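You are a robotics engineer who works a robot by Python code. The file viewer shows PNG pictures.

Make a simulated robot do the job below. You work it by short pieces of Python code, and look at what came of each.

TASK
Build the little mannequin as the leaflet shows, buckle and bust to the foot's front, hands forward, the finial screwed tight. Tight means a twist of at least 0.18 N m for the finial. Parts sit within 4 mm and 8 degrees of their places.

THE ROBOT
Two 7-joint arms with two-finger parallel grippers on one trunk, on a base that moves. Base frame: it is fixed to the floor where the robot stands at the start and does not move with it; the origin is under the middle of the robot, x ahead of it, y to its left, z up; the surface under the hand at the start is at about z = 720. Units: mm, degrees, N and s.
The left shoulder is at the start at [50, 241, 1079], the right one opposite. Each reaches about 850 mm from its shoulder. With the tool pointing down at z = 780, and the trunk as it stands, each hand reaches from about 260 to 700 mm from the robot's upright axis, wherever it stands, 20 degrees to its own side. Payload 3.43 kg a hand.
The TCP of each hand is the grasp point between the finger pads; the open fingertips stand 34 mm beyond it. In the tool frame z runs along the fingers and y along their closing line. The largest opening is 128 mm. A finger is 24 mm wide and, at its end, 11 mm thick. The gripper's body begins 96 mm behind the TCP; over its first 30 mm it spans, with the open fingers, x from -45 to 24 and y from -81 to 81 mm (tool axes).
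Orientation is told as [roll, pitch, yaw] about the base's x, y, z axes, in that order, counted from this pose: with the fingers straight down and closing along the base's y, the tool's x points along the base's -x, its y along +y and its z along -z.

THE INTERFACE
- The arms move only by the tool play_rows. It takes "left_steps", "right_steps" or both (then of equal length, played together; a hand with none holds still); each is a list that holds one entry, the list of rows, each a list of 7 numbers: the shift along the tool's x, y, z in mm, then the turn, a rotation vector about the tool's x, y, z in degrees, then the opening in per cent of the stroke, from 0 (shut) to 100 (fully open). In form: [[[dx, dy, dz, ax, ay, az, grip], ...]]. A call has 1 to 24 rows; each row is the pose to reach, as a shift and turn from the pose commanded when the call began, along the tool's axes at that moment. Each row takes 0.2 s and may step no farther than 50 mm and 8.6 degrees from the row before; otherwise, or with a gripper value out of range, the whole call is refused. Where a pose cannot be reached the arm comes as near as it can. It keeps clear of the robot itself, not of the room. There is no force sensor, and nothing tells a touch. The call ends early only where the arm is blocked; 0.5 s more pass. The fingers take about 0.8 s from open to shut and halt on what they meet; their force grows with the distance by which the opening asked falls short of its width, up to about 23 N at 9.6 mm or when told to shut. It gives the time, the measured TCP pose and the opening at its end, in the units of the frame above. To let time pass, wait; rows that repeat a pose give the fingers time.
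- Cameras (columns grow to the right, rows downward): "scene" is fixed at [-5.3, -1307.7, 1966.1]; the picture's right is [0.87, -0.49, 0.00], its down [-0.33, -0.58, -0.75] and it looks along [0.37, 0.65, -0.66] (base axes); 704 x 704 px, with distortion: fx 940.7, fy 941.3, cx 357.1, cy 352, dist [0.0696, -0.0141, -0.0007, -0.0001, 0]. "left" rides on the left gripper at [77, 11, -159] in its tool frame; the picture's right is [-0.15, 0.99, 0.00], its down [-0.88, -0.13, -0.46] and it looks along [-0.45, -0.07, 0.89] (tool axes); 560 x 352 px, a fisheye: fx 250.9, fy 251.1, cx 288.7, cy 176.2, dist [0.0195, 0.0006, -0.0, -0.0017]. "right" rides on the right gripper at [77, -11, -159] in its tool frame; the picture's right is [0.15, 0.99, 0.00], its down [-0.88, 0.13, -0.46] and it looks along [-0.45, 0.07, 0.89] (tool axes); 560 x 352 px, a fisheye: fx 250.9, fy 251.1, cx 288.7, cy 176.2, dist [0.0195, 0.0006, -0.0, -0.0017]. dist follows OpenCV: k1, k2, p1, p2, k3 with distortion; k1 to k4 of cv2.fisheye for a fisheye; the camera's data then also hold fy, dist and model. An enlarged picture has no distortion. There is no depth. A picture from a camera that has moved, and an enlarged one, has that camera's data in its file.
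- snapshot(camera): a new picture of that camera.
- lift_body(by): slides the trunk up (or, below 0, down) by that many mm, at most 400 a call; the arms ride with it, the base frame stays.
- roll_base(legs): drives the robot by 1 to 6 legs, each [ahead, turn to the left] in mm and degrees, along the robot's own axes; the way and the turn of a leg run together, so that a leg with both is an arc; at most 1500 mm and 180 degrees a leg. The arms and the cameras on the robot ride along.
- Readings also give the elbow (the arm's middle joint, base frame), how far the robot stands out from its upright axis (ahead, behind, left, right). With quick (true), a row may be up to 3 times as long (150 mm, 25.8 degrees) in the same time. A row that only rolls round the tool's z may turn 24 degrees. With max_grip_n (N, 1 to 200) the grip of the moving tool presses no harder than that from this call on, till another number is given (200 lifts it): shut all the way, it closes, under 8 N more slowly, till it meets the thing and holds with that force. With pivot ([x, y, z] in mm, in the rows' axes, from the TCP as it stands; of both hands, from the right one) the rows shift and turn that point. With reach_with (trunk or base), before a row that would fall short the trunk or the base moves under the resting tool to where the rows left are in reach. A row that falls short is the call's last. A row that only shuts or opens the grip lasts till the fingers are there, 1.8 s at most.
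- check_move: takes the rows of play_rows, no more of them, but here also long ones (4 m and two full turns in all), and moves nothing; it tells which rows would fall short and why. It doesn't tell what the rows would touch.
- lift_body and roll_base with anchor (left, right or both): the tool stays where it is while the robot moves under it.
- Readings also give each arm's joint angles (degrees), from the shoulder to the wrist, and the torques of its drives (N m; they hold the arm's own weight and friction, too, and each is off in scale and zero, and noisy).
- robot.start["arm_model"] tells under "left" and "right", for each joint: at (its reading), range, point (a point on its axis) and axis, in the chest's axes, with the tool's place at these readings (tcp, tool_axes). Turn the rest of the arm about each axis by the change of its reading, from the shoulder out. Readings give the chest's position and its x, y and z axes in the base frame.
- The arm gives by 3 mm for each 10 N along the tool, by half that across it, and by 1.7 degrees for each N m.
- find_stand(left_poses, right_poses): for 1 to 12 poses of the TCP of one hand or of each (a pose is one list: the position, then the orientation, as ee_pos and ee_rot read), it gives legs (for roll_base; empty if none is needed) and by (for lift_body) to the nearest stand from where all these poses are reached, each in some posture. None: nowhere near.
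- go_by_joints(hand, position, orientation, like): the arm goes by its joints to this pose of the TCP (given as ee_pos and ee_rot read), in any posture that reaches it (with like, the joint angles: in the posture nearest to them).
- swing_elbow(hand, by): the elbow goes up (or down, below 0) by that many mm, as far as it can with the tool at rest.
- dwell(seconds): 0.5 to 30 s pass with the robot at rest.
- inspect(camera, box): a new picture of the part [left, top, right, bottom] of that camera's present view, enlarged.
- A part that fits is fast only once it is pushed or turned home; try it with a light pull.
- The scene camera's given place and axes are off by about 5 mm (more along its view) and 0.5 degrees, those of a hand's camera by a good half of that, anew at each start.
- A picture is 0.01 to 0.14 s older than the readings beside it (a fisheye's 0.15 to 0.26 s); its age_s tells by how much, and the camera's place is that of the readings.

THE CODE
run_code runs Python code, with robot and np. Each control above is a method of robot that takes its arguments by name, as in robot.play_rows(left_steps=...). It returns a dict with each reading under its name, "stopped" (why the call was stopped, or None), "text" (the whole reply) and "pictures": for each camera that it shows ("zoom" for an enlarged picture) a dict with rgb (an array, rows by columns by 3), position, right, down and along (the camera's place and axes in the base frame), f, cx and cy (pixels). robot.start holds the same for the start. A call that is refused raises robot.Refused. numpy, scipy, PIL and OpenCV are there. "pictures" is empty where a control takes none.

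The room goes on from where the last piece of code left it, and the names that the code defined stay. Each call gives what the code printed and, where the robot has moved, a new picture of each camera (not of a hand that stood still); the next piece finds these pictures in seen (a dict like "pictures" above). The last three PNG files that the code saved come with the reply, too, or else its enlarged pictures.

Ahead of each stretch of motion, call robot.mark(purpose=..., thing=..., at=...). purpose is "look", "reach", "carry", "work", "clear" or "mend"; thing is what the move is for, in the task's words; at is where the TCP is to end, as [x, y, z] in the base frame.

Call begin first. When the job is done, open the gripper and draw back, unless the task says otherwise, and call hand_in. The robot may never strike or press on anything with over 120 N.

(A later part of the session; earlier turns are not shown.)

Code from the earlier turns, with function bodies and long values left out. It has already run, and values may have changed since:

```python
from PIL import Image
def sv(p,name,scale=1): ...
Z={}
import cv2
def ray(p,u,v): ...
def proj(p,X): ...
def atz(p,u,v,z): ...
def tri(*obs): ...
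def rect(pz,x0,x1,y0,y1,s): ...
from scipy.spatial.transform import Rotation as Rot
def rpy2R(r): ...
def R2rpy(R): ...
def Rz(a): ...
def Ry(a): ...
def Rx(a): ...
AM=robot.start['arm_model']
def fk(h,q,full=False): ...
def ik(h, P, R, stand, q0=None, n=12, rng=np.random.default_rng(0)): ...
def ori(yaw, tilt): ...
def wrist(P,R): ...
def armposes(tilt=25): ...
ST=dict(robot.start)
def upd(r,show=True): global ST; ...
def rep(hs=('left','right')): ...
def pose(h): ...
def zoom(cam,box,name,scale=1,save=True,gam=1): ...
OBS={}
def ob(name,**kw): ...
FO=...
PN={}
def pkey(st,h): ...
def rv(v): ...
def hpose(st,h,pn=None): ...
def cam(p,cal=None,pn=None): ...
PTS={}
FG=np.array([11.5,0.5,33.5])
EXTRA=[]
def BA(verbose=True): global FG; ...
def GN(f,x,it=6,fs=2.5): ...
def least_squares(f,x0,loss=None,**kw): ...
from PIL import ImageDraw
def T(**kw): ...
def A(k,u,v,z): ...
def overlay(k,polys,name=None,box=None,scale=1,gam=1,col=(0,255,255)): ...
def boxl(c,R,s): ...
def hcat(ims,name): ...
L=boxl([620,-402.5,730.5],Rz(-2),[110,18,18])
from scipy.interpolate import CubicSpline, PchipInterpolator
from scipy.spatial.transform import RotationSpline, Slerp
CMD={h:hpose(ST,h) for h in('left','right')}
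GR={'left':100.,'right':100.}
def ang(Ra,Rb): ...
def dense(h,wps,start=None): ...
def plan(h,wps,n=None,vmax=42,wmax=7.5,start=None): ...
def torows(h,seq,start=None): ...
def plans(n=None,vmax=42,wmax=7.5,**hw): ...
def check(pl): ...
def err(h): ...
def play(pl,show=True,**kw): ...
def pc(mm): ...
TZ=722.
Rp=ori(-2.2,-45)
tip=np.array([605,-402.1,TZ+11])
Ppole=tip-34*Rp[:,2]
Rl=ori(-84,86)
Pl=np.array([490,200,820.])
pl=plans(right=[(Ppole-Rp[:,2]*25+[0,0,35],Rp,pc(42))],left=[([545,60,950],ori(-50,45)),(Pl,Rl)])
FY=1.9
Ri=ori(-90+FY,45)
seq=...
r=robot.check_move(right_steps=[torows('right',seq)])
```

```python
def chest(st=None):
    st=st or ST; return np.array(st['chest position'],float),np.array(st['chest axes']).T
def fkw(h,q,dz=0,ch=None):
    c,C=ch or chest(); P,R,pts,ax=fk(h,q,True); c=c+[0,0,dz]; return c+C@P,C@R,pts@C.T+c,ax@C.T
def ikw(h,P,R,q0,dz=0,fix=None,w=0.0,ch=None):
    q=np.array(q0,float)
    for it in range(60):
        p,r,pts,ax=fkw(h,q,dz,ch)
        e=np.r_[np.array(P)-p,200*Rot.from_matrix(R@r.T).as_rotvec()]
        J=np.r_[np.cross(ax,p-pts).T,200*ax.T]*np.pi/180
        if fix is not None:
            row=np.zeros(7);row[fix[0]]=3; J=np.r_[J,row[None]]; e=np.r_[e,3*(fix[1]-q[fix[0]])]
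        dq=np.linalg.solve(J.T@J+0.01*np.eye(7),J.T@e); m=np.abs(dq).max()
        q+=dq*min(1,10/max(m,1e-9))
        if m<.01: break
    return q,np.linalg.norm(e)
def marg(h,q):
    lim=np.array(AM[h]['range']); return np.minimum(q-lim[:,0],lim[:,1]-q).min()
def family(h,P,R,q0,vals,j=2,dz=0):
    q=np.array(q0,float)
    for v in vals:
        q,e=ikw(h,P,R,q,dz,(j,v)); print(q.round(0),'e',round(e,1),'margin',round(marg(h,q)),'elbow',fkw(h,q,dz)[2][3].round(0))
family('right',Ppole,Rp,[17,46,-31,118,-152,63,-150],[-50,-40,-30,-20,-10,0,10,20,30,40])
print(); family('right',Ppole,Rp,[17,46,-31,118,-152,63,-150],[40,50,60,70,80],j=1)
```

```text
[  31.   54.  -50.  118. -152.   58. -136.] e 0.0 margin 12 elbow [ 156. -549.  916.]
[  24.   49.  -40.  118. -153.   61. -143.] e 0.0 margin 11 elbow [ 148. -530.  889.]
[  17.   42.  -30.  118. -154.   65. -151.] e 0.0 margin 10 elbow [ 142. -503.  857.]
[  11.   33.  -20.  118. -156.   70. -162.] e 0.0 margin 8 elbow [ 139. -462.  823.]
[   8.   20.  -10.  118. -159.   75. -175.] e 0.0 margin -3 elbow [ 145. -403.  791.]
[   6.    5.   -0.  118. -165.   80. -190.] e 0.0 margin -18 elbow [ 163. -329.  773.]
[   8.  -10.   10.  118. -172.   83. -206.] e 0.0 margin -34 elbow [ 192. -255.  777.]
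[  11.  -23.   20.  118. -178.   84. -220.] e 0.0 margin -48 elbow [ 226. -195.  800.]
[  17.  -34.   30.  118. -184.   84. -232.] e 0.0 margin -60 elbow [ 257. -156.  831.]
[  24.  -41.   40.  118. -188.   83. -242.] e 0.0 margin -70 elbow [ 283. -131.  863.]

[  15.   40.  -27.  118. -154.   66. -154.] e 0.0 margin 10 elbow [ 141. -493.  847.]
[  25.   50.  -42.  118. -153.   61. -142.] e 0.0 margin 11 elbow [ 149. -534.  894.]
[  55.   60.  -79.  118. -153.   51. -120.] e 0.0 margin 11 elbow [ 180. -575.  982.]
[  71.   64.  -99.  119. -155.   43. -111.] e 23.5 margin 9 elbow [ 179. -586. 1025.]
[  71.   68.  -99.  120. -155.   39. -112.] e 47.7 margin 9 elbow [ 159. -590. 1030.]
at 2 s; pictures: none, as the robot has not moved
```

```python
def follow(h,seq,q0,dz=0,every=3):
    q=np.array(q0,float)
    for i,(P,R,*_) in enumerate(seq):
        q,e=ikw(h,P,R,q,dz)
        if i%every==0 or i==len(seq)-1: print(i,np.round(P),q.round(0),'e',round(e,1),'m',round(marg(h,q)),'elb',fkw(h,q,dz)[2][3].round(0))
    return q
Ppre=Ppole+[-18,0,68]
qpre,e=ikw('right',Ppre,Rp,[35,55,-55,118,-152,57,-133]); print(qpre,e)
q0=np.array(ST['right_joint angles'])
for s in np.linspace(0,1,9):
    P,R,pts,_=fkw('right',q0+(qpre-q0)*s); print(P.round(0),R[:,2],'elb',pts[3].round(0))
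Rm=Slerp([0,1],Rot.from_matrix([Rp,Ri]))(.5).as_matrix(); print(Rm)
seq=plan('right',[(Ppole+[0,0,50],Rp),([550,-330,860],Rm),([539,-272,880],Ri)],start=(Ppole,Rp))
follow('right',seq,qpre)
```

```text
[  40.22   60.52  -51.15  126.81 -143.23   64.69 -133.13] 0.00019415858550181703
[ 423. -489. 1048.] [ 0. -0. -1.] elb [ 127. -537. 1259.]
[ 405. -555. 1016.] [ 0.07 -0.08 -0.99] elb [  90. -555. 1229.]
[ 389. -600.  974.] [ 0.11 -0.14 -0.98] elb [  62. -569. 1190.]
[ 386. -621.  926.] [ 0.16 -0.17 -0.97] elb [  47. -579. 1146.]
[ 399. -620.  879.] [ 0.23 -0.2  -0.95] elb [  44. -586. 1100.]
[ 428. -596.  840.] [ 0.32 -0.2  -0.93] elb [  55. -588. 1055.]
[ 471. -551.  816.] [ 0.44 -0.18 -0.88] elb [  78. -587. 1015.]
[ 520. -485.  810.] [ 0.57 -0.12 -0.81] elb [ 112. -581.  982.]
[ 563. -401.  825.] [ 0.71 -0.03 -0.71] elb [ 154. -570.  959.]
[[-0.71  0.67  0.23]
 [ 0.71  0.67  0.22]
 [ 0.    0.32 -0.95]]
0 [ 581. -401.  771.] [  36.   56.  -54.  119. -150.   59. -133.] e 0.0 m 14 elb [ 162. -558.  934.]
3 [ 572. -383.  839.] [  47.   52.  -49.  122. -133.   79. -126.] e 0.0 m 22 elb [ 201. -557.  950.]
6 [ 560. -356.  851.] [  52.   45.  -46.  116. -120.   93. -112.] e 0.0 m 22 elb [ 242. -540.  947.]
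9 [ 550. -329.  860.] [  55.   38.  -42.  108. -108.  101.  -98.] e 0.0 m 14 elb [ 271. -522.  944.]
12 [ 544. -304.  871.] [ 55.  34. -38. 100. -97. 105. -83.] e 0.0 m 10 elb [ 288. -507.  938.]
15 [ 540. -283.  878.] [ 52.  32. -34.  94. -89. 104. -69.] e 0.0 m 11 elb [ 288. -497.  924.]
18 [ 539. -272.  880.] [ 49.  31. -31.  92. -84. 102. -60.] e 0.0 m 13 elb [ 282. -492.  911.]
at 2 s; pictures: none, as the robot has not moved
```

```python
robot.mark(purpose='reach',thing='pole',at=[float(a) for a in Ppole])
r=upd(robot.go_by_joints(hand='right',position=[float(a) for a in Ppre],orientation=[float(a) for a in R2rpy(Rp)],like=[float(a) for a in qpre]))
CMD['right']=(Ppre.copy(),Rp.copy()); print(err('right'))
zoom('right',[235,110,345,220],'r2a'); zoom('scene',[345,400,465,520],'s2a',gam=.7)
L=boxl([620,-402.7,731.3],Rz(-2.2),[110,18,18])
hcat([overlay('r2a',L),overlay('s2a',L)],'o')
```

```text
left [507.8, -117.4, 1065.1] [-0.1, 0.1, -17.1] open 127.8 q [105.4, 14.7, -66.3, 94.9, 109.0, -115.2, 87.7] tq [12.72, 0.01, 3.97, -2.08, 0.09, 0.04, -0.02]
right [563.0, -401.4, 824.2] [0.0, -45.3, -2.3] open 128.3 q [39.2, 60.2, -50.3, 126.9, -143.9, 64.8, -133.2] tq [8.69, 3.53, 8.65, 3.18, -0.77, -0.34, 0.04]
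t 5.8 base [138.7, -35.1, -17.2] chest [144.0, -40.4, 1077.4]
(array([ 0. , -0.2, -0.8]), array([-0.01, -0.3 , -0.1 ]))
at 6 s; pictures: scene, right, r2a.png, s2a.png, o.png
```

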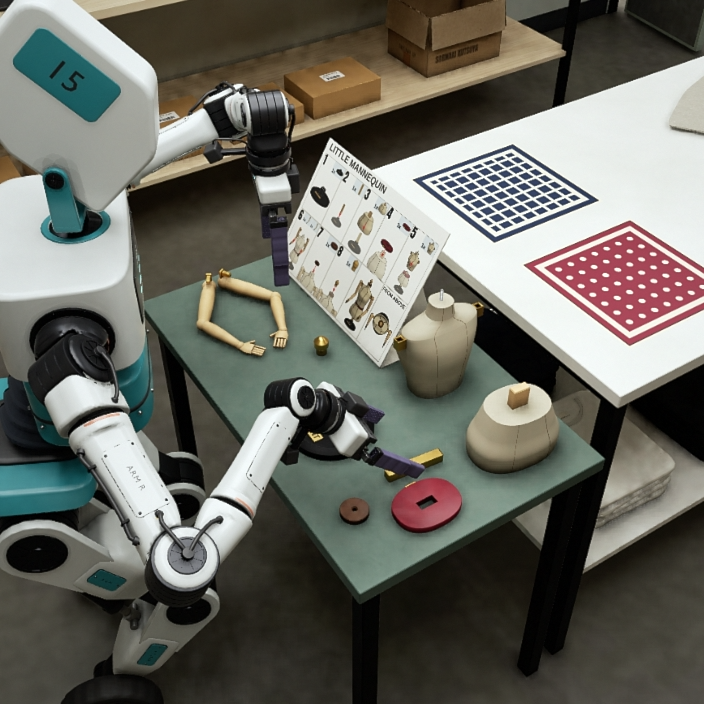

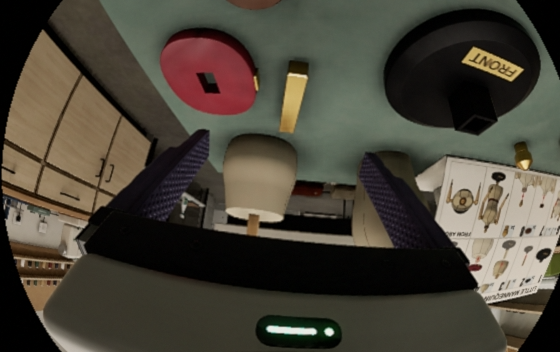

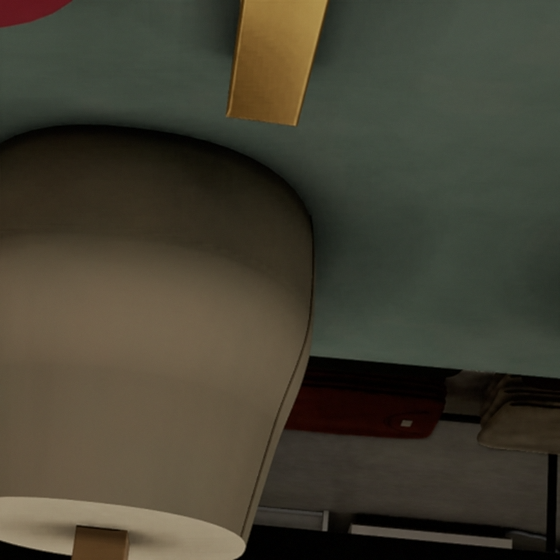

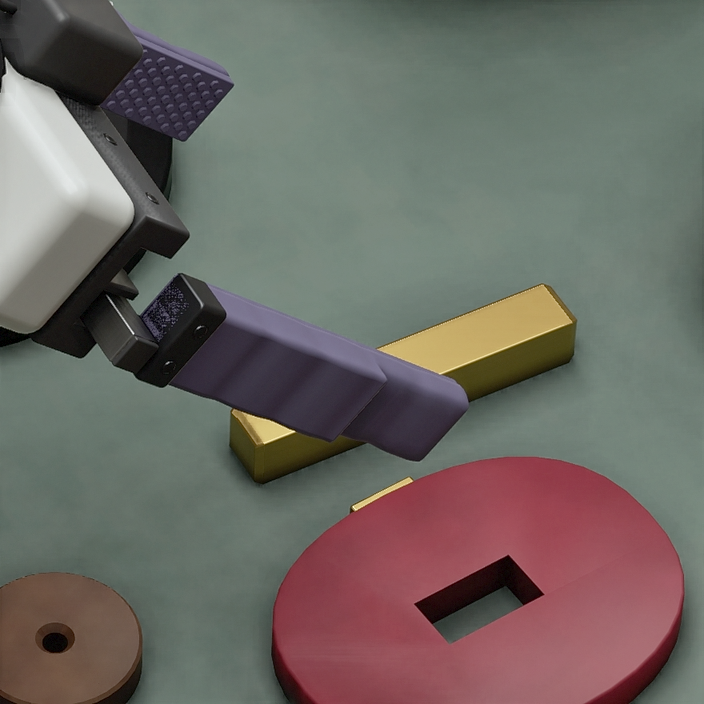

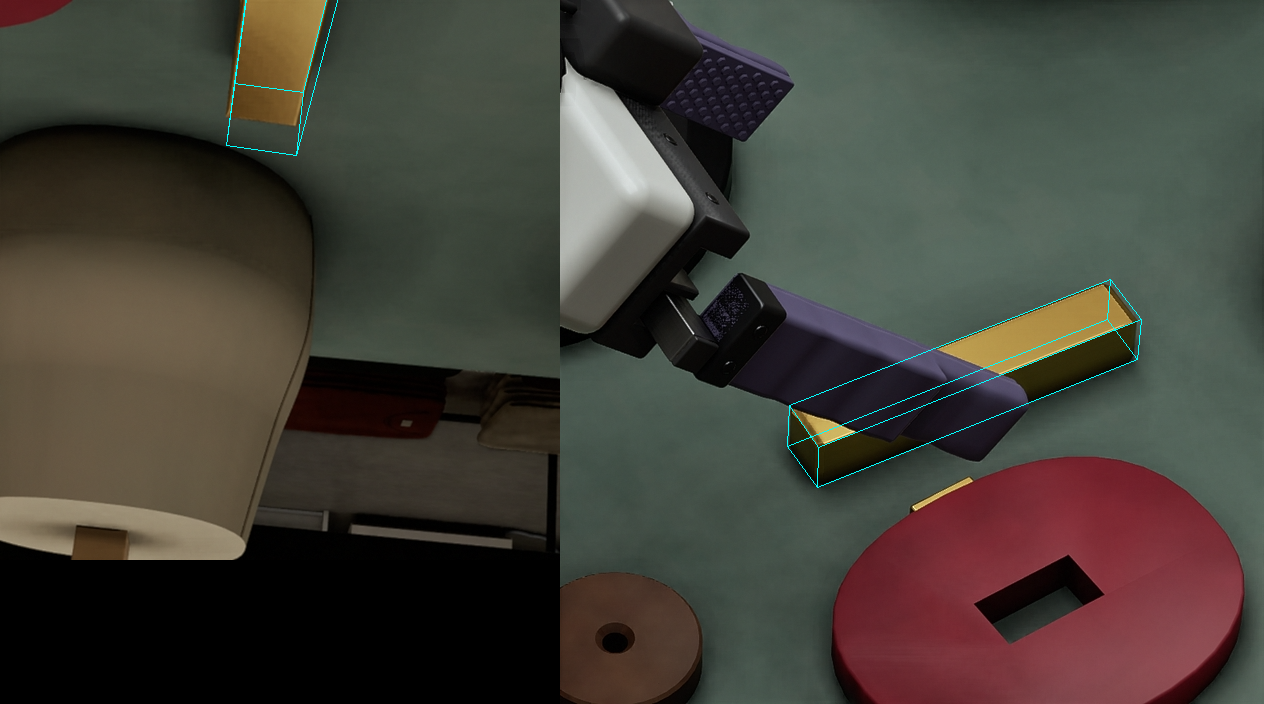

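```python
print({a:b for a,b in Z['r2a'].items() if a not in('rgb','st')})
r=robot.snapshot(camera='right'); print(r['text']); print(r.keys())
zoom('right',[240,45,350,155],'r2b'); zoom('right',[430,35,540,145],'r2c',gam=.6,save=False); zoom('right',[160,20,270,130],'r2d',save=False)
print({a:b for a,b in Z['r2b'].items() if a not in('rgb','st')})
hcat([overlay('r2b',L),overlay('r2c',[PTS[k] for k in PTS],gam=.6),overlay('r2d',[PTS[k] for k in PTS])],'o')
```

```text
{'position': array([ 395.4, -405.6,  880.5]), 'right': array([-0.06,  0.99, -0.1 ]), 'down': array([0.3 , 0.12, 0.95]), 'along': array([ 0.95,  0.03, -0.31]), 'f': 1230.2, 'cx': 273.0, 'cy': 338.3, 'age_s': 0.197, 'cam': 'right'}
taken
dict_keys(['stopped', 'text', 'taken', 'pictures'])
{'position': array([ 395.4, -405.6,  880.5]), 'right': array([-0.06,  0.99, -0.1 ]), 'down': array([0.3 , 0.12, 0.95]), 'along': array([ 0.95,  0.03, -0.31]), 'f': 1119.5, 'cx': 247.5, 'cy': 654.4, 'age_s': 0.197, 'cam': 'right'}
at 6 s; pictures: r2b.png, o.png
```

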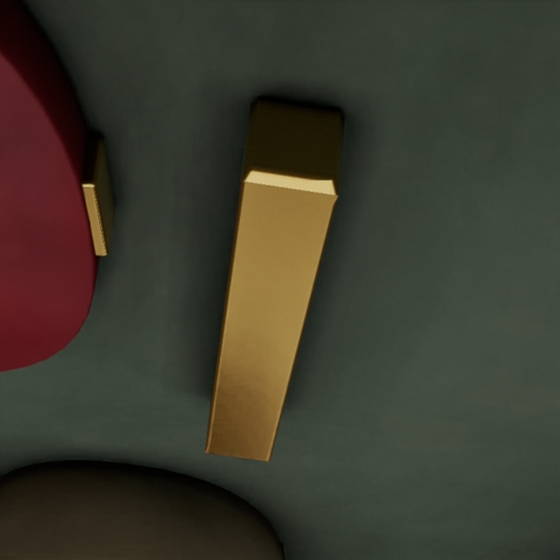

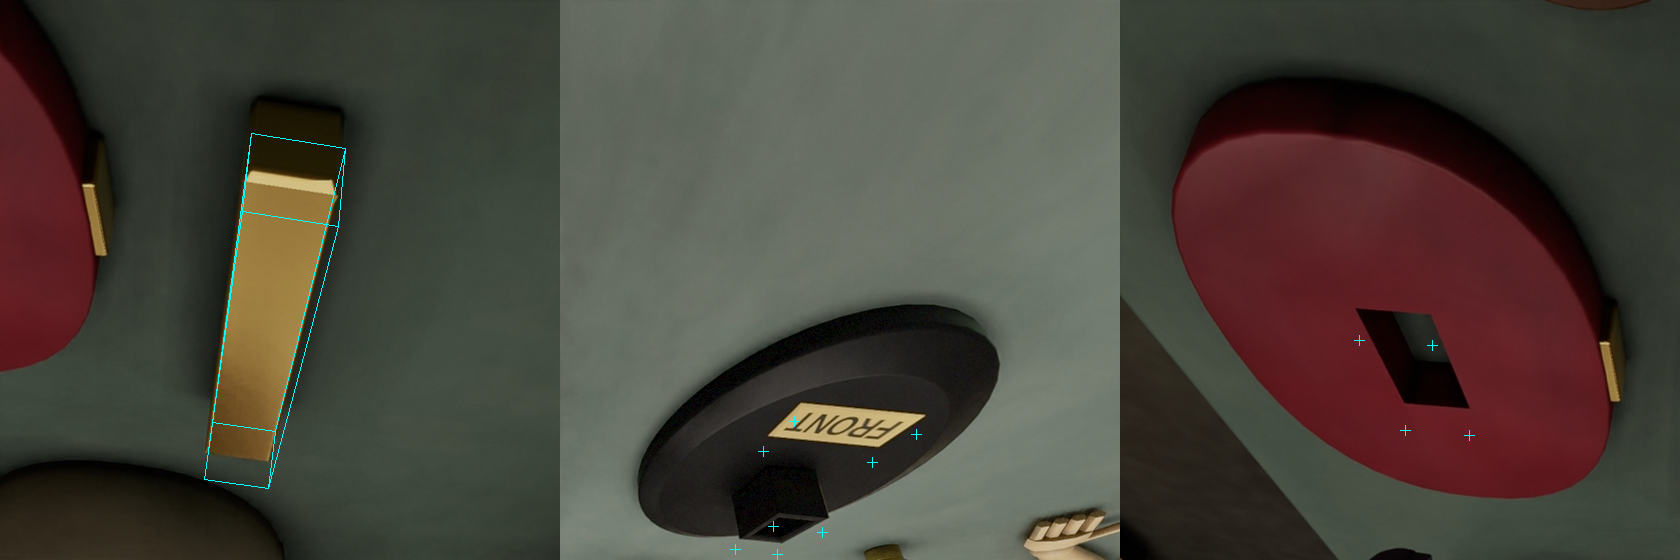

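```python
ob('b1',r2d=(311,315)); ob('b2',r2d=(350,408)); ob('b3',r2d=(285,403)); ob('b4',r2d=(235,308))
ob('f1',r2c=(366,414)); ob('f2',r2c=(321,446)); ob('f3',r2c=(208,436)); ob('f4',r2c=(242,402))
ob('s1',r2c=(269,517)); ob('s2',r2c=(222,542)); ob('s3',r2c=(179,538)); ob('s4',r2c=(220,512))
ob('b1',s2a=(415,604)); ob('b2',s2a=(509,555)); ob('b3',s2a=(544,594)); ob('b4',s2a=(450,644))
for sx,uv in [(1,(185,141)),(-1,(234,84))]:
    P,R=hpose(ST,'right'); print(proj(cam('s2a'),P+R@[sx*FG[0],64.15+FG[1],FG[2]]),uv)
FO+=[('right',1,1,'s2a',185,141),('right',-1,1,'s2a',234,84)]
BA()
```

```text
[[183.6  145.61]] (185, 141)
[[233.71  87.98]] (234, 84)
cost 54.61616142123897 259
scene [-1.77 -3.59 16.71 -0.36  0.29  0.05] +- [2.41 1.73 2.64 0.08 0.1  0.06]
left [-8.73  0.25  8.04  0.04  0.08  0.09] +- [0.49 0.47 0.8  0.11 0.13 0.07]
right [-1.95  1.62  2.77  0.02  0.49  0.2 ] +- [0.43 0.35 0.76 0.09 0.11 0.06]
fg [11.41 -0.07 34.06]
[('left', [-0.01, -0.01, -0.01, -0.0, 0.0, 0.0]), ('left', [0.0, 0.05, -0.06, -0.01, 0.02, -0.03]), ('right', [0.17, -0.07, -0.4, -0.04, -0.05, 0.06]), ('right', [-0.48, 0.12, 0.06, 0.01, 0.06, 0.07]), ('right', [0.3, -0.08, 0.34, 0.11, 0.02, -0.07])]
collar [ 480.7 -438.5  727.5] [0.7 0.5 1. ]
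b1 [ 576.3 -479.8  729.1] [0.7 0.5 0.8]
b2 [ 609.7 -478.   729. ] [0.8 0.5 0.8]
b3 [ 610.4 -495.3  729.3] [0.8 0.5 0.8]
b4 [ 577.1 -497.3  729.3] [0.7 0.5 0.8]
f1 [ 487.8 -217.1  735.4] [0.6 0.5 0.9]
f2 [ 505.8 -216.3  735.6] [0.6 0.5 0.9]
f3 [ 507.8 -276.8  735.6] [0.7 0.5 0.9]
f4 [ 489.5 -277.2  735.9] [0.6 0.5 0.9]
s1 [ 525.3 -231.7  770.2] [0.6 0.5 0.8]
s2 [ 553.9 -230.7  769.9] [0.6 0.5 0.8]
s3 [ 554.9 -259.2  769.7] [0.6 0.5 0.8]
s4 [ 525.8 -260.2  770.3] [0.6 0.5 0.8]
lf1 [ 701.4 -142.   726.4] [0.9 0.8 1.1]
lf2 [698.  -61.5 725.1] [0.9 0.7 1.1]
hA1 [504.4 248.7 759.5] [0.9 2.2 2.1]
hA2 [514.3 243.8 758.9] [0.9 2.1 2.1]
tsock [ 687.4 -238.7  865.3] [0.7 0.6 0.8]
tcorner [ 412.5 -581.2  710.5] [0.9 1.4 2.5]
tcorner2 [360.6 279.  714. ] [1.1 3.  2.9]
big [('right', -1, -1, 'rfa', array([-1.1, -2.6])), ('left', 1, 1, 'lfb', array([-3.1, -1.5])), ('right', -1, 1, 's0R', array([ 0.5, -2.6])), ('right', 1, 1, 's2a', array([ 0.5, -7.7])), ('right', -1, 1, 's2a', array([ 0.1, -6.6]))]
at 6 s; pictures: none, as the robot has not moved
```

```python
CAL={c:np.zeros(9) for c in('scene','left','right')}
def cam(p,cal=None,pn=None):
    cal=CAL if cal is None else cal
    if isinstance(p,str): p=Z[p]
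    c=p['cam']; M=np.stack([p['right'],p['down'],p['along']],1); o=np.array(p['position'],float); k=cal[c]
    if c=='scene': o=o+k[:3]; M=rv(k[3:6])@M
    else:
        P0=np.array(p['st'][c+'_ee_pos']);R_=rpy2R(p['st'][c+'_ee_rot']); P1,R1=hpose(p['st'],c,pn)
        o=P1+R1@(R_.T@(o-P0)+k[:3]); M=R1@rv(k[3:6])@R_.T@M
    q=dict(p); q.update(position=o,right=M[:,0],down=M[:,1],along=M[:,2],f=p['f']*(1+k[6]/100),cx=p['cx']+p['f']*k[7]/100,cy=p['cy']+p['f']*k[8]/100); return q
def BA(verbose=True,sf=1e-3,sc=1e-3,sp=.4,sr=.07,sm=2.5,smr=.25,only=None):
    global FG
    names=[n for n in OBS if len(OBS[n])>1]
    pics=sorted({k for n in names for k in OBS[n]}|{f[3] for f in FO})
    keys=sorted({pkey(Z[k]['st'],Z[k]['cam']) for k in pics if Z[k]['cam']!='scene'}|{pkey(Z[f[3]]['st'],f[0]) for f in FO})
    x0=np.r_[np.concatenate([CAL[c] for c in('scene','left','right')]),FG,np.concatenate([PN.get(k,np.zeros(6)) for k in keys]),
       np.concatenate([tri(*[(cam(k),*uv) for k,uv in OBS[n].items()])[0] for n in names])]
    def un(x):
        cal={c:x[9*i:9*i+9] for i,c in enumerate(('scene','left','right'))}; fg=x[27:30]
        pn={k:x[30+6*i:36+6*i] for i,k in enumerate(keys)}; o=30+6*len(keys)
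        return cal,fg,pn,{n:x[o+3*i:o+3*i+3] for i,n in enumerate(names)}
    cache={}
    def camc(k,cal,pn):
        c=Z[k]['cam']; key=(k,cal[c].tobytes(),b'' if c=='scene' else pn[pkey(Z[k]['st'],c)].tobytes())
        if key not in cache: cache[key]=cam(k,cal,pn)
        return cache[key]
    def f(x,lab=None):
        cal,fg,pn,pts=un(x); C={k:camc(k,cal,pn) for k in pics}; res=[]
        for n in names:
            for k,uv in OBS[n].items():
                e=(proj(C[k],pts[n])[0]-uv)/1.3; res.append(e)
                if lab is not None: lab.append((n,k,(e*1.3).round(1)))
        for h,sx,sy,k,u,v in FO:
            P,R=hpose(Z[k]['st'],h,pn); X=P+R@np.array([sx*fg[0],sy*(Z[k]['st'][h+'_opening']/2+fg[1]),fg[2]])
            e=(proj(C[k],X)[0]-(u,v))/2; res.append(e)
            if lab is not None: lab.append((h,sx,sy,k,(e*2).round(1)))
        hp=[sm]*3+[smr]*3+[sf,sc,sc]
        res+= [cal['scene']/[5,5,5,.4,.4,.4,sf,sc,sc],cal['left']/hp,cal['right']/hp,(fg-[11.5,.5,33.5])/[1,1,.7]]
        res+=[pn[k]/([sp]*3+[sr]*3) for k in keys]
        res+=[np.atleast_1d(g(pts)) for g in EXTRA]
        return np.concatenate(res)
    s=GN(f,x0)
    cal,FG,pn,pts=un(s.x); CAL.update(cal); PN.update(pn); PTS.update(pts)
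    lab=[]; f(s.x,lab); sd=np.sqrt(np.diag(np.linalg.inv(s.jac.T@s.jac))); sdc,_,_,sdp=un(sd)
    if verbose:
        print('cost',round(s.cost,1),len(s.fun)); 
        for c in CAL: print(c,CAL[c],'+-',sdc[c])
        print('fg',FG); print([ (k[0],pn[k].round(2).tolist()) for k in keys])
        for n in (only or names): print(n,pts[n].round(1),sdp[n].round(1))
        print('big',[l for l in lab if np.abs(l[-1]).max()>2.5])
on=['collar','s1','tcorner2']
print('focal'); BA(sf=1.5,only=on)
print('focal+c'); BA(sf=1.5,sc=1,only=on)
print('pose'); BA(sp=3,sr=.5,only=on)
print('mount'); BA(sm=8,smr=1.5,only=on)
```

```text
focal
cost 50.1 268
scene [ 1.67  5.11  6.39 -0.34  0.22  0.03 -0.97  0.   -0.  ] +- [2.7  3.83 3.84 0.09 0.1  0.06 0.33 0.   0.  ]
left [-9.26 -0.18  9.72 -0.04 -0.    0.06 -0.79 -0.    0.  ] +- [0.59 0.48 1.22 0.12 0.13 0.08 0.39 0.   0.  ]
right [-2.08  1.59  3.25  0.    0.45  0.2  -0.26  0.    0.  ] +- [0.48 0.36 0.81 0.09 0.11 0.06 0.23 0.   0.  ]
fg [11.4  -0.13 33.97]
[('left', [-0.09, 0.1, 0.11, 0.01, 0.0, 0.0]), ('left', [0.1, 0.16, -0.13, 0.01, 0.0, -0.03]), ('right', [0.13, -0.16, -0.41, -0.02, -0.05, 0.06]), ('right', [-0.5, 0.02, -0.0, -0.01, 0.06, 0.05]), ('right', [0.3, -0.15, 0.39, 0.1, 0.02, -0.06])]
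collar [ 480.8 -438.7  727.4] [0.7 0.5 1. ]
s1 [ 525.5 -231.5  770. ] [0.6 0.5 0.9]
tcorner2 [360.5 281.  713.4] [1.1 3.1 3. ]
big [('right', -1, 1, 's0R', array([ 0.6, -2.7])), ('right', 1, 1, 's2a', array([-0.3, -7.5])), ('right', -1, 1, 's2a', array([-0.8, -6.3]))]
focal+c
cost 47.7 268
scene [ 1.21  5.91  6.78 -0.2   0.11 -0.03 -1.    0.05 -0.33] +- [2.92 3.92 3.98 0.27 0.26 0.22 0.34 0.55 0.56]
left [-9.19 -1.03  9.27  0.2  -0.01  0.11 -0.79 -0.88  0.18] +- [0.65 0.65 1.33 0.16 0.21 0.09 0.42 0.44 0.41]
right [-1.96  1.49  2.91  0.02  0.33  0.21 -0.22 -0.11  0.21] +- [0.48 0.43 1.   0.1  0.2  0.07 0.25 0.21 0.38]
fg [11.42 -0.05 33.95]
[('left', [-0.07, 0.12, 0.14, 0.01, -0.0, 0.0]), ('left', [0.04, -0.04, -0.03, -0.02, 0.02, -0.02]), ('right', [0.16, -0.06, -0.43, -0.03, -0.05, 0.05]), ('right', [-0.55, 0.02, 0.05, -0.01, 0.06, 0.04]), ('right', [0.37, -0.08, 0.2, 0.09, 0.01, -0.05])]
collar [ 480.8 -438.5  727.3] [0.8 0.6 1.1]
s1 [ 525.9 -230.9  769.3] [0.7 0.6 0.9]
tcorner2 [360.8 282.4 712. ] [1.2 3.2 3.1]
big [('right', -1, 1, 's0R', array([ 0.7, -2.8])), ('right', 1, 1, 's2a', array([-0.6, -7.6])), ('right', -1, 1, 's2a', array([-1. , -6.5]))]
pose
cost 40.8 268
scene [-3.04 -2.77  7.23 -0.15  0.06  0.09 -0.    0.   -0.  ] +- [3.89 3.99 4.3  0.15 0.19 0.16 0.   0.   0.  ]
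left [-8.27 -0.6   7.63 -0.15 -0.1  -0.02 -0.   -0.   -0.  ] +- [0.77 0.81 1.04 0.2  0.21 0.11 0.   0.   0.  ]
right [-0.8   1.12  2.95 -0.12  0.07  0.18 -0.   -0.    0.  ] +- [0.75 0.73 1.01 0.18 0.2  0.11 0.   0.   0.  ]
fg [11.4  -0.22 33.08]
[('left', [0.26, -0.29, -0.37, -0.02, -0.03, 0.04]), ('left', [-0.26, -0.03, -0.04, -0.05, 0.06, -0.13]), ('right', [0.44, 0.27, -1.91, 0.03, 0.09, 0.1]), ('right', [-0.36, 0.86, -1.18, 0.21, 0.25, 0.11]), ('right', [0.99, 0.18, 1.19, 0.81, -0.25, 0.04])]
collar [ 481.5 -436.8  729.1] [1.9 1.6 2.1]
s1 [ 525.6 -231.   772.6] [1.7 1.7 2. ]
tcorner2 [361.7 279.2 715.8] [2.4 7.  6. ]
big [('left', 1, 1, 'lfb', array([-2.8, -1. ])), ('right', 1, 1, 's2a', array([ 1.3, -7.6])), ('right', -1, 1, 's2a', array([ 1.2, -6.4]))]
mount
cost 45.5 268
scene [-0.43 -3.02 16.82 -0.36  0.36  0.04 -0.   -0.   -0.  ] +- [2.67 1.78 2.75 0.09 0.12 0.06 0.   0.   0.  ]
left [-9.19  0.4   8.2   0.08  0.18  0.11 -0.   -0.    0.  ] +- [0.56 0.55 0.9  0.13 0.15 0.08 0.   0.   0.  ]
right [-2.39  1.68  2.73  0.02  0.6   0.21 -0.   -0.   -0.  ] +- [0.49 0.38 0.87 0.1  0.14 0.07 0.   0.   0.  ]
fg [11.39 -0.16 33.97]
[('left', [0.05, -0.02, -0.01, -0.0, -0.0, -0.0]), ('left', [0.06, 0.02, -0.04, -0.01, 0.0, -0.03]), ('right', [0.24, -0.05, -0.34, -0.03, -0.07, 0.06]), ('right', [-0.43, 0.14, 0.08, 0.0, 0.04, 0.07]), ('right', [0.05, -0.06, 0.23, 0.11, 0.02, -0.06])]
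collar [ 480.3 -438.4  727.6] [0.8 0.5 1.1]
s1 [ 525.  -231.7  770.2] [0.7 0.5 0.9]
tcorner2 [360.4 278.3 714.6] [1.2 3.  3. ]
big [('left', 1, 1, 'lfb', array([-2.9, -1.7])), ('right', -1, 1, 's0R', array([ 0.6, -2.7])), ('left', 1, 1, 's1L', array([-1.7, -2.7])), ('right', 1, 1, 's2a', array([ 0.6, -7.6])), ('right', -1, 1, 's2a', array([ 0.1, -6.4]))]
at 6 s; pictures: none, as the robot has not moved
```

```python
upd(robot.dwell(seconds=0.5))
zoom('right',[240,45,350,155],'r3b',save=False); zoom('right',[430,35,540,145],'r3c',gam=.6,save=False); zoom('right',[160,20,270,130],'r3d',save=False); zoom('scene',[345,400,465,520],'s3a',save=False)
for a,b in [('r2b','r3b'),('r2d','r3d'),('s2a','s3a')]:
    g=lambda k:cv2.cvtColor(np.asarray(Z[k]['rgb']).astype('uint8'),cv2.COLOR_RGB2GRAY).astype('float32')
    sl=np.s_[:200,:300] if a[0]=='s' else np.s_[:,:]
    print(a,cv2.phaseCorrelate(g(a)[sl],g(b)[sl]),Z[b]['age_s'],Z[b]['position'])
hcat([overlay('r3b',[]),overlay('r3c',[],gam=.6),overlay('r3d',[])],'o')
```

```text
left [507.8, -117.4, 1065.0] [-0.1, 0.0, -17.1] open 127.8 q [105.4, 14.7, -66.3, 94.9, 109.0, -115.2, 87.7] tq [12.8, 0.35, 3.97, -2.2, 0.08, 0.04, 0.02]
right [563.0, -401.3, 824.3] [0.0, -45.3, -2.4] open 128.3 q [39.2, 60.2, -50.2, 126.9, -143.8, 64.8, -133.2] tq [9.52, 3.22, 8.48, 2.86, -0.59, -0.42, 0.01]
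t 6.3 base [138.7, -35.1, -17.2] chest [144.1, -40.4, 1077.4]
r2b ((3.644388184901004, 10.19535234952491), 0.6377305811570014) 0.173 [ 395.4 -405.5  880.7]
r2d ((0.9590510539312618, 0.02302066304434902), 0.3775513628382742) 0.173 [ 395.4 -405.5  880.7]
s2a ((-1.7264639891377271, 0.1722360339335154), 0.9727847076416015) 0.093 [   -5.3 -1307.7  1966.1]
at 6 s; pictures: scene, o.png
```

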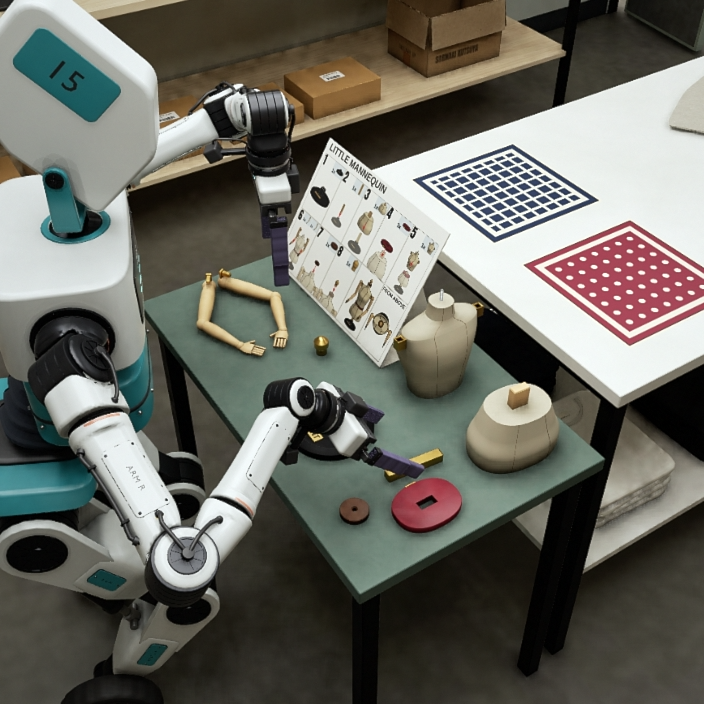

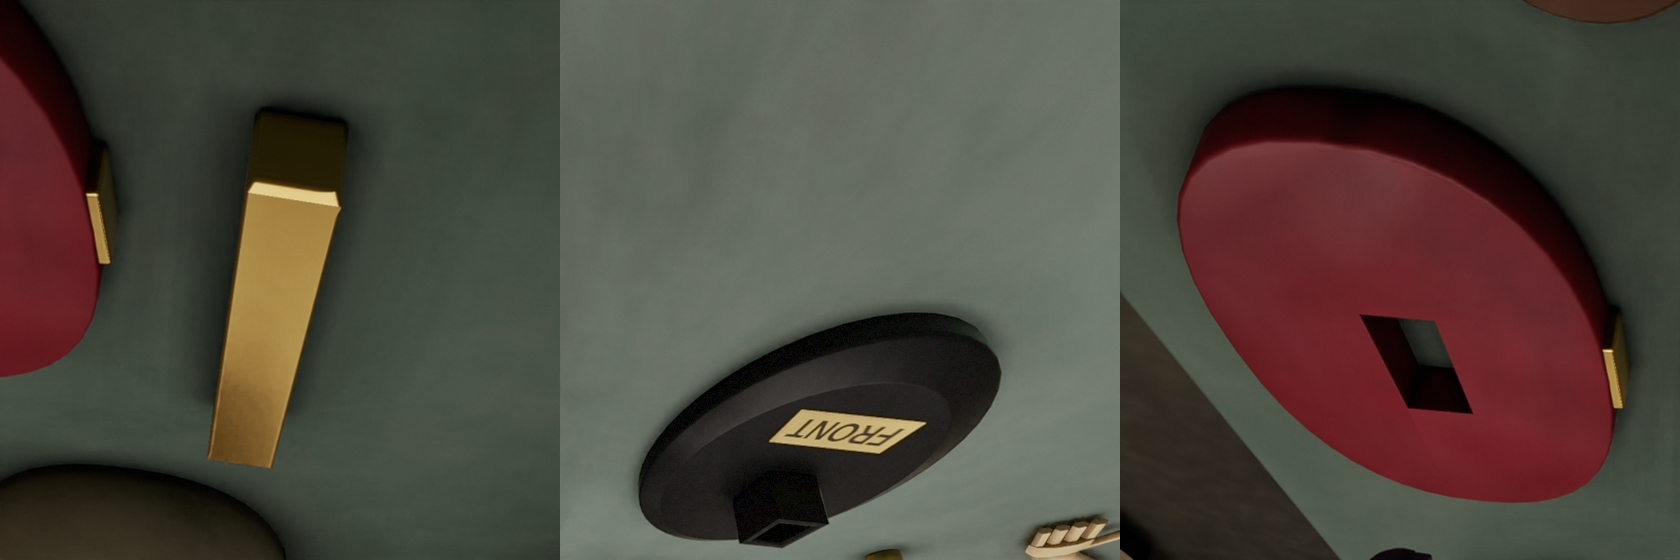

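```python
def g_(k): return cv2.cvtColor(np.asarray(Z[k]['rgb']).astype('uint8'),cv2.COLOR_RGB2GRAY)
def track(a,b,uv,guess=None,w=14,s=25):
    A_=g_(a).astype('float32');B_=g_(b).astype('float32'); gu=np.array(guess if guess is not None else uv,float)
    t=cv2.getRectSubPix(A_,(2*w+1,2*w+1),tuple(map(float,uv))); I=cv2.getRectSubPix(B_,(2*(w+s)+1,2*(w+s)+1),tuple(map(float,gu)))
    m=cv2.matchTemplate(I,t,cv2.TM_CCOEFF_NORMED); j,i=np.unravel_index(m.argmax(),m.shape)
    sub=lambda l,c,r:0.5*(l-r)/(l-2*c+r)
    di=sub(*m[j,i-1:i+2]) if 0<i<2*s else 0; dj=sub(*m[j-1:j+2,i]) if 0<j<2*s else 0
    return (round(float(gu[0]+i+di-s),1),round(float(gu[1]+j+dj-s),1)),round(float(m.max()),2)
pairs={'r2c':'r3c','r2d':'r3d'}
for old,c,box in [('l1a','left',[195,85,285,175]),('l1c','left',[410,5,470,65]),('l1d','left',[250,150,370,250]),('l1e','left',[100,125,220,225]),('lfb','left',[345,110,415,180])]:
    zoom(c,box,old+'n',save=False); pairs[old]=old+'n'
for n in OBS:
    for old,new in pairs.items():
        if old in OBS[n]:
            uv=OBS[n].pop(old); t,sc_=track(old,new,uv); print(n,old,np.array(t)-uv,sc_); OBS[n][new]=t
FO=[f for f in FO if f[3] not in('s2a','s1R','s1L')]
FO+=[('right',1,1,'s3a',*track('s2a','s3a',(185,141))[0]),('right',-1,1,'s3a',*track('s2a','s3a',(234,84))[0])]
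OLD={n:{k:OBS[n].pop(k) for k in ['r1a','r1b','r1c'] if k in OBS[n]} for n in OBS}
PN.clear(); BA()
```

```text
collar l1e [-1.  -2.1] 0.96
b1 r2d [3.7 6.5] 0.96
b2 r2d [3.  5.2] 1.0
b3 r2d [3.6 5.1] 1.0
b4 r2d [4.1 6.1] 1.0
f1 r2c [1.3 7.3] 0.98
f1 l1a [-1.  -3.8] 1.0
f2 r2c [0.6 6.7] 0.99
f2 l1a [-1.  -3.6] 1.0
f3 r2c [0.8 5.8] 1.0
f3 l1a [-1.3 -3.4] 0.99
f4 r2c [0.1 6.8] 0.99
f4 l1a [-1.3 -3.6] 0.99
s1 r2c [-0.2  5.7] 0.99
s1 l1a [-1.1 -3.5] 0.97
s2 r2c [0.3 5.1] 1.0
s2 l1a [-0.9 -3.3] 0.99
s3 r2c [-0.3  4.4] 0.99
s3 l1a [-1.3 -3.2] 0.95
s4 r2c [-0.7  5.8] 0.94
s4 l1a [-1.3 -3.5] 0.87
lf1 l1d [-0.1 -1.9] 0.99
lf2 l1d [ 0.1 -1.9] 1.0
lf2 lfb [ 0.  -2.9] 0.99
hA1 l1c [ 2.1 -4.2] 0.99
hA2 l1c [ 2.1 -4. ] 1.0
tsock l1d [-0.7 -1.8] 0.99
tcorner l1e [ 5. -6.] 0.72
cost 29.5 240
scene [-2.11 -4.15  9.43 -0.15  0.16  0.08 -0.    0.   -0.  ] +- [2.62 2.02 2.83 0.09 0.11 0.07 0.   0.   0.  ]
left [-8.27  0.37  7.61  0.09 -0.07  0.06 -0.   -0.   -0.  ] +- [0.51 0.49 0.82 0.12 0.13 0.08 0.   0.   0.  ]
right [-1.14  0.94  2.67 -0.13  0.23  0.12  0.   -0.    0.  ] +- [0.46 0.39 0.76 0.1  0.12 0.07 0.   0.   0.  ]
fg [11.42 -0.09 33.32]
[('left', [0.09, 0.01, 0.05, 0.0, 0.0, -0.0]), ('left', [-0.0, 0.0, -0.0, 0.0, 0.0, 0.0]), ('left', [-0.1, 0.15, 0.15, -0.01, 0.01, -0.01]), ('right', [0.01, -0.16, -0.56, -0.0, 0.02, 0.01]), ('right', [-0.0, -0.0, -0.0, 0.0, 0.0, 0.0]), ('right', [0.02, 0.03, 0.24, 0.0, -0.01, -0.0])]
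collar [ 480.8 -437.5  729.6] [0.8 0.5 1. ]
b1 [ 576.2 -478.6  730.9] [0.8 0.5 0.8]
b2 [ 609.5 -476.8  730.8] [0.8 0.5 0.8]
b3 [ 610.4 -493.9  731.1] [0.8 0.5 0.8]
b4 [ 577.1 -496.   731. ] [0.8 0.5 0.8]
f1 [ 487.8 -216.9  738.3] [0.6 0.5 0.9]
f2 [ 505.7 -216.1  738.5] [0.7 0.5 0.9]
f3 [ 507.8 -276.4  738.3] [0.7 0.5 0.9]
f4 [ 489.6 -276.9  738.5] [0.7 0.5 0.9]
s1 [ 525.1 -231.4  772.8] [0.6 0.5 0.9]
s2 [ 553.8 -230.4  772.6] [0.7 0.5 0.9]
s3 [ 554.8 -259.   772.3] [0.7 0.5 0.8]
s4 [ 525.8 -259.9  772.9] [0.6 0.5 0.8]
lf1 [ 700.9 -141.9  729.6] [0.9 0.8 1.2]
lf2 [697.5 -61.6 728.3] [0.9 0.7 1.1]
hA1 [503.5 244.8 765.4] [0.9 2.2 2.1]
hA2 [513.3 240.  764.8] [0.9 2.2 2.1]
tsock [ 686.9 -238.4  867.4] [0.7 0.6 0.8]
tcorner [ 413.5 -581.2  707.7] [1.  1.5 2.6]
tcorner2 [361.  276.9 718.3] [1.1 3.  2.9]
big [('left', 1, 1, 'lfb', array([-2.6, -1.2]))]
at 6 s; pictures: 063_zoom.png, 064_zoom.png, 065_zoom.png
```

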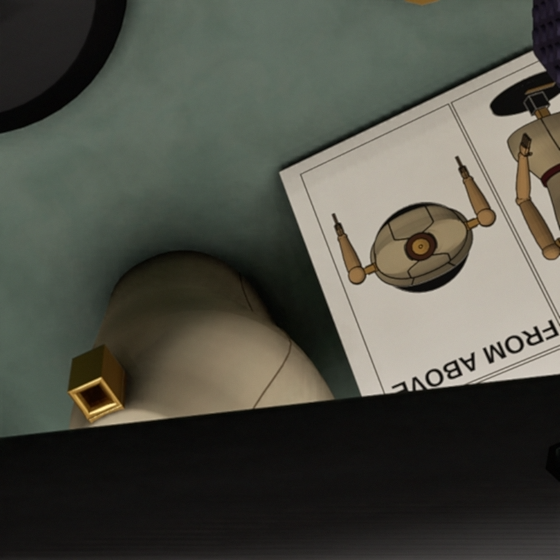

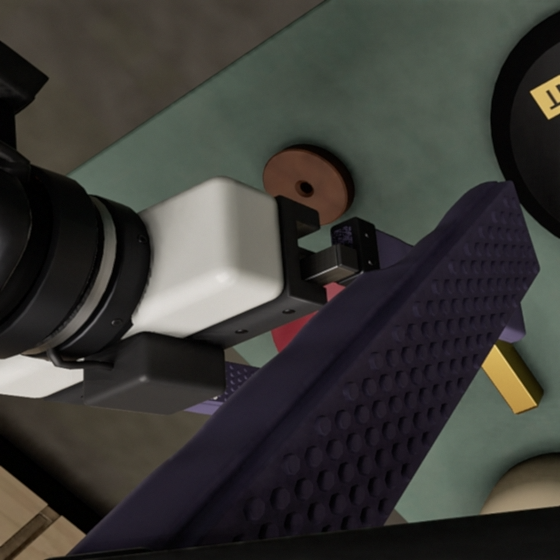

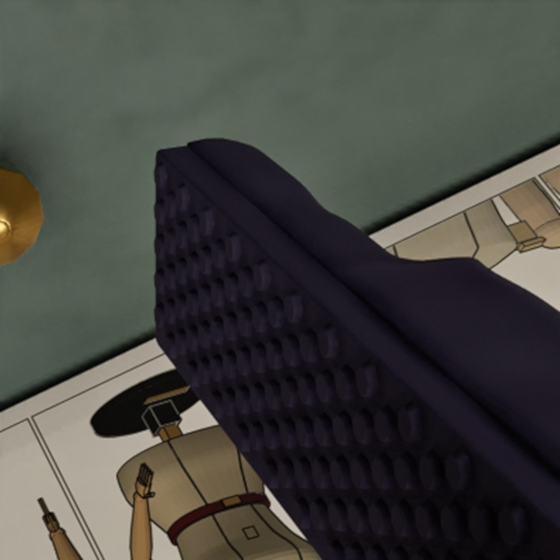

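```python
del OBS['tcorner']
BA(sm=5,smr=.35,only=['collar','b1','s1','s2','s3','s4','tsock'])
def edgefit(pics,model,x0,sig,w=6,iters=4,gam=.6,minc=4,verbose=True):
    """model(x,k)-> list of 3D polylines that are visible edges in picture k"""
    x=np.array(x0,float)
    for it in range(iters):
        data=[]
        for k in pics:
            p=cam(k); I=cv2.GaussianBlur((255*(np.asarray(p['rgb'])/255.)**gam).astype('float32'),(0,0),1.0)
            for li,Lp in enumerate(model(x,k)):
                uv=proj(p,Lp); t=np.gradient(uv,axis=0); n=np.stack([-t[:,1],t[:,0]],1); n/=np.linalg.norm(n,axis=1)[:,None]+1e-9
                s=np.arange(-w,w+.01,.25); Q=(uv[:,None]+s[None,:,None]*n[:,None]).astype('float32')
                V=cv2.remap(I,Q[...,0],Q[...,1],cv2.INTER_CUBIC); G=np.linalg.norm(np.gradient(V,.25,axis=1),axis=2)
                j=G.argmax(1); ok=(G.max(1)>minc)&(j>0)&(j<len(s)-1)&(uv.min(1)>w)&(uv.max(1)<I.shape[0]-w)
                data.append((k,li,ok,uv+s[j][:,None]*n,n,p))
        def f(xx):
            M={k:model(xx,k) for k in pics}
            return np.concatenate([(((proj(p,M[k][li])-e)*n).sum(1))[ok] for k,li,ok,e,n,p in data]+[(xx-x0)/sig])
        s_=GN(f,x,it=3,fs=.7); x=s_.x
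    if verbose: print('fit',x.round(2),'rms',np.median(np.abs(s_.fun)).round(2),len(s_.fun))
    return x
def seg(a,b,n=20,m=.1): return np.array(a)+np.linspace(m,1-m,n)[:,None]*(np.array(b)-np.array(a))
print(T(belt=(277,254),r3b=(248,191),r1=(371,322)),T(belt=(257,220),r3b=(340,207),r1=(401,324)))
print(T(belt=(518,120),r3b=(271,467),r1=(380,488)),T(belt=(540,151),r3b=(208,459),r1=(350,486)))
L=boxl([621,-402.0,725.8],Rz(-2.2),[110,18,18])
hcat([overlay('belt',L,box=(220,90,570,320),scale=2),overlay('r3b',L,box=(160,80,400,500),scale=1.6),overlay('r1',L,box=(320,280,440,510),scale=2.5)],'o')
```

```text
cost 22.0 236
scene [-1.93 -3.68  9.61 -0.17  0.16  0.09 -0.   -0.   -0.  ] +- [2.74 2.06 2.9  0.09 0.12 0.07 0.   0.   0.  ]
left [-8.44  0.29  7.95  0.07 -0.05  0.08 -0.   -0.   -0.  ] +- [0.55 0.54 0.88 0.13 0.15 0.08 0.   0.   0.  ]
right [-1.23  0.98  2.97 -0.12  0.23  0.11  0.   -0.    0.  ] +- [0.49 0.41 0.83 0.1  0.14 0.07 0.   0.   0.  ]
fg [11.41 -0.17 33.44]
[('left', [0.08, -0.02, 0.01, -0.0, 0.0, 0.0]), ('left', [-0.0, -0.0, -0.0, -0.0, -0.0, -0.0]), ('left', [-0.06, 0.09, 0.24, -0.0, 0.0, -0.02]), ('right', [0.08, -0.12, -0.55, -0.01, 0.01, 0.01]), ('right', [-0.0, 0.0, 0.0, -0.0, 0.0, 0.0]), ('right', [-0.09, 0.07, 0.19, 0.0, -0.01, 0.0])]
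collar [ 481.  -437.4  729.4] [0.8 0.6 1.1]
b1 [ 576.4 -478.5  730.8] [0.8 0.5 0.8]
s1 [ 525.2 -231.4  772.5] [0.7 0.5 0.9]
s2 [ 553.9 -230.4  772.3] [0.7 0.5 0.9]
s3 [ 554.9 -259.   772. ] [0.7 0.5 0.9]
s4 [ 525.9 -259.9  772.6] [0.7 0.5 0.9]
tsock [ 686.9 -238.4  867.2] [0.7 0.6 0.8]
big [('left', 1, 1, 'lfb', array([-2.6, -1.5]))]
(array([ 567.4, -408.4,  735. ]), [0.7, 0.3, 1.0]) (array([ 567.9, -392. ,  735.1]), [2.0, 0.8, 2.5])
(array([ 674.9, -395.7,  733.8]), [0.4, 0.5, 0.3]) (array([ 673.6, -412.9,  735.1]), [0.8, 0.2, 1.0])
at 6 s; pictures: o.png
```

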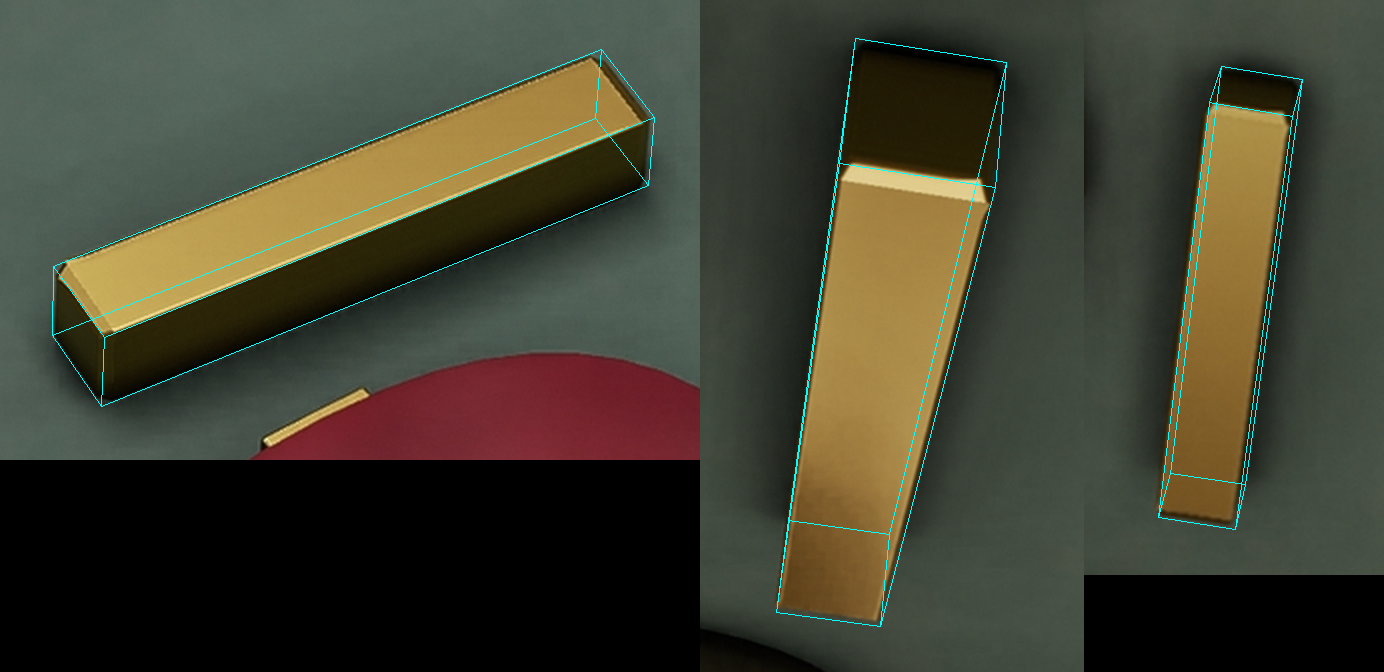

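```python
zoom('right',[205,125,315,235],'r3h',gam=.6); zoom('scene',[185,255,295,365],'s3arms'); zoom('right',[335,130,455,250],'r3t',gam=.6)
zoom('left',[335,0,470,110],'l3b',save=False); zoom('scene',[190,255,250,315],'s3hooks',save=False); zoom('left',[312,102,372,162],'l3fin',save=False); zoom('scene',[291,315,351,375],'s3fin',save=False); zoom('right',[495,125,555,185],'r3fin',save=False)
```

```text
at 6 s; pictures: r3h.png, s3arms.png, r3t.png
```

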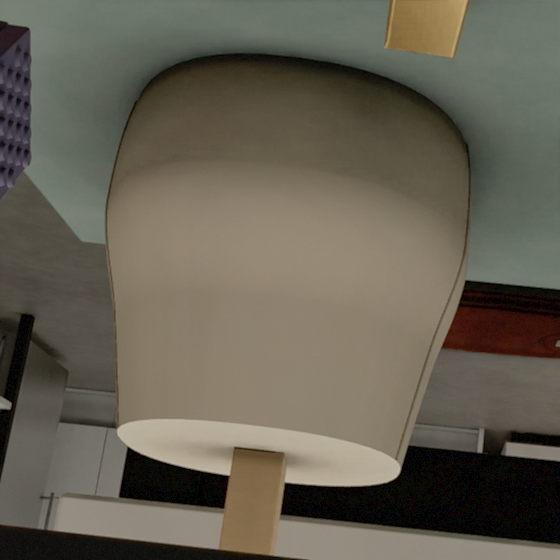

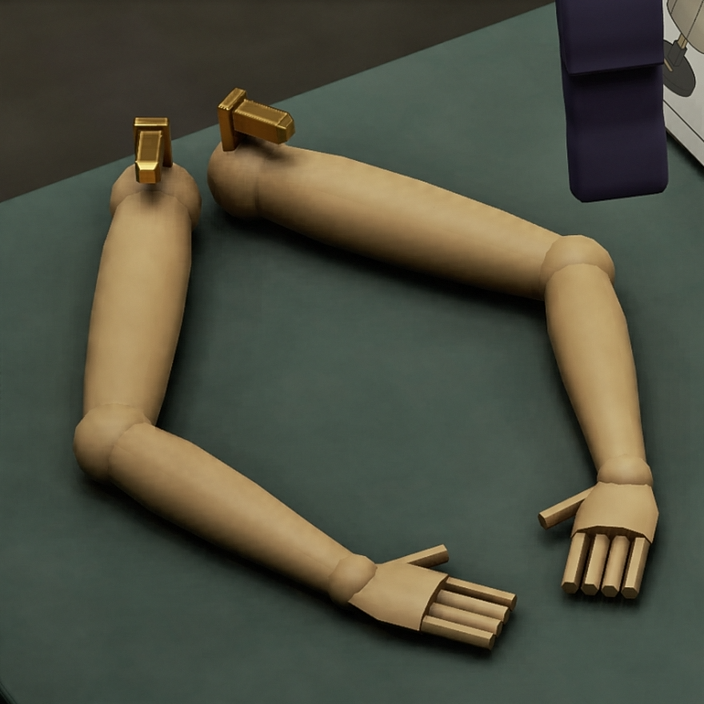

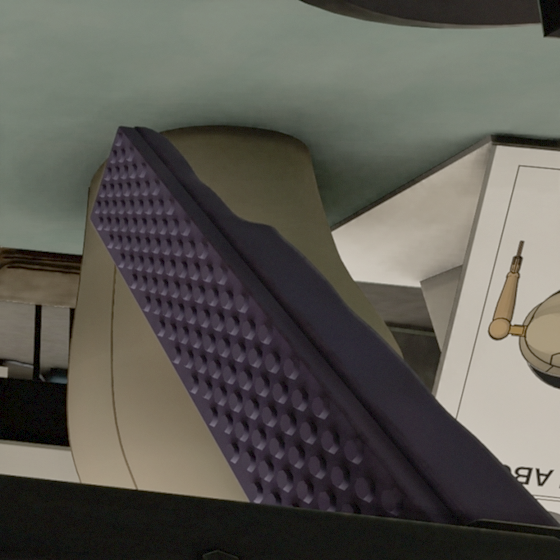

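```python
TZ=716.8
def setg(seq,g): return [(P,R,g) for P,R,_ in seq]
def hold(h,g,n=1): return [(CMD[h][0],CMD[h][1],g)]*n
tip=np.array([606,-401.6,TZ+11.5]); Ppole=tip-34*Rp[:,2]
seq=setg(plan('right',[(Ppole,Rp)],n=7),pc(40))
r=check({'right':seq})
if 'every row' in r['text']:
    robot.mark(purpose='reach',thing='pole',at=[float(a) for a in Ppole])
    play({'right':seq})
    play({'right':hold('right',0)})
    zoom('right',[235,110,345,220],'r4a'); zoom('scene',[345,400,465,520],'s4a',gam=.7)
```

```text
7 rows: every row is in reach
right [582.6, -401.6, 751.7] [0.1, -45.2, -2.3] open 39.7 q [33.9, 54.8, -54.5, 117.0, -153.1, 56.1, -133.4] tq [8.78, 3.09, 7.86, 4.36, -0.51, -0.39, 0.06]
t 8.0 base [138.7, -35.1, -17.2] chest [144.0, -40.4, 1077.4]
right meas-cmd [ 0.6 -0.9 -0.6] [ 0.06 -0.2  -0.03]
right [582.5, -401.2, 751.7] [0.1, -45.3, -2.3] open 17.5 q [33.8, 54.8, -54.5, 117.0, -153.2, 56.1, -133.3] tq [9.27, 4.19, 8.21, 3.99, -0.69, -0.41, -0.01]
t 8.7 base [138.7, -35.1, -17.2] chest [144.0, -40.4, 1077.4]
right meas-cmd [ 0.5 -0.5 -0.6] [ 0.06 -0.3  -0.03]
at 9 s; pictures: scene, right, r4a.png, s4a.png
```

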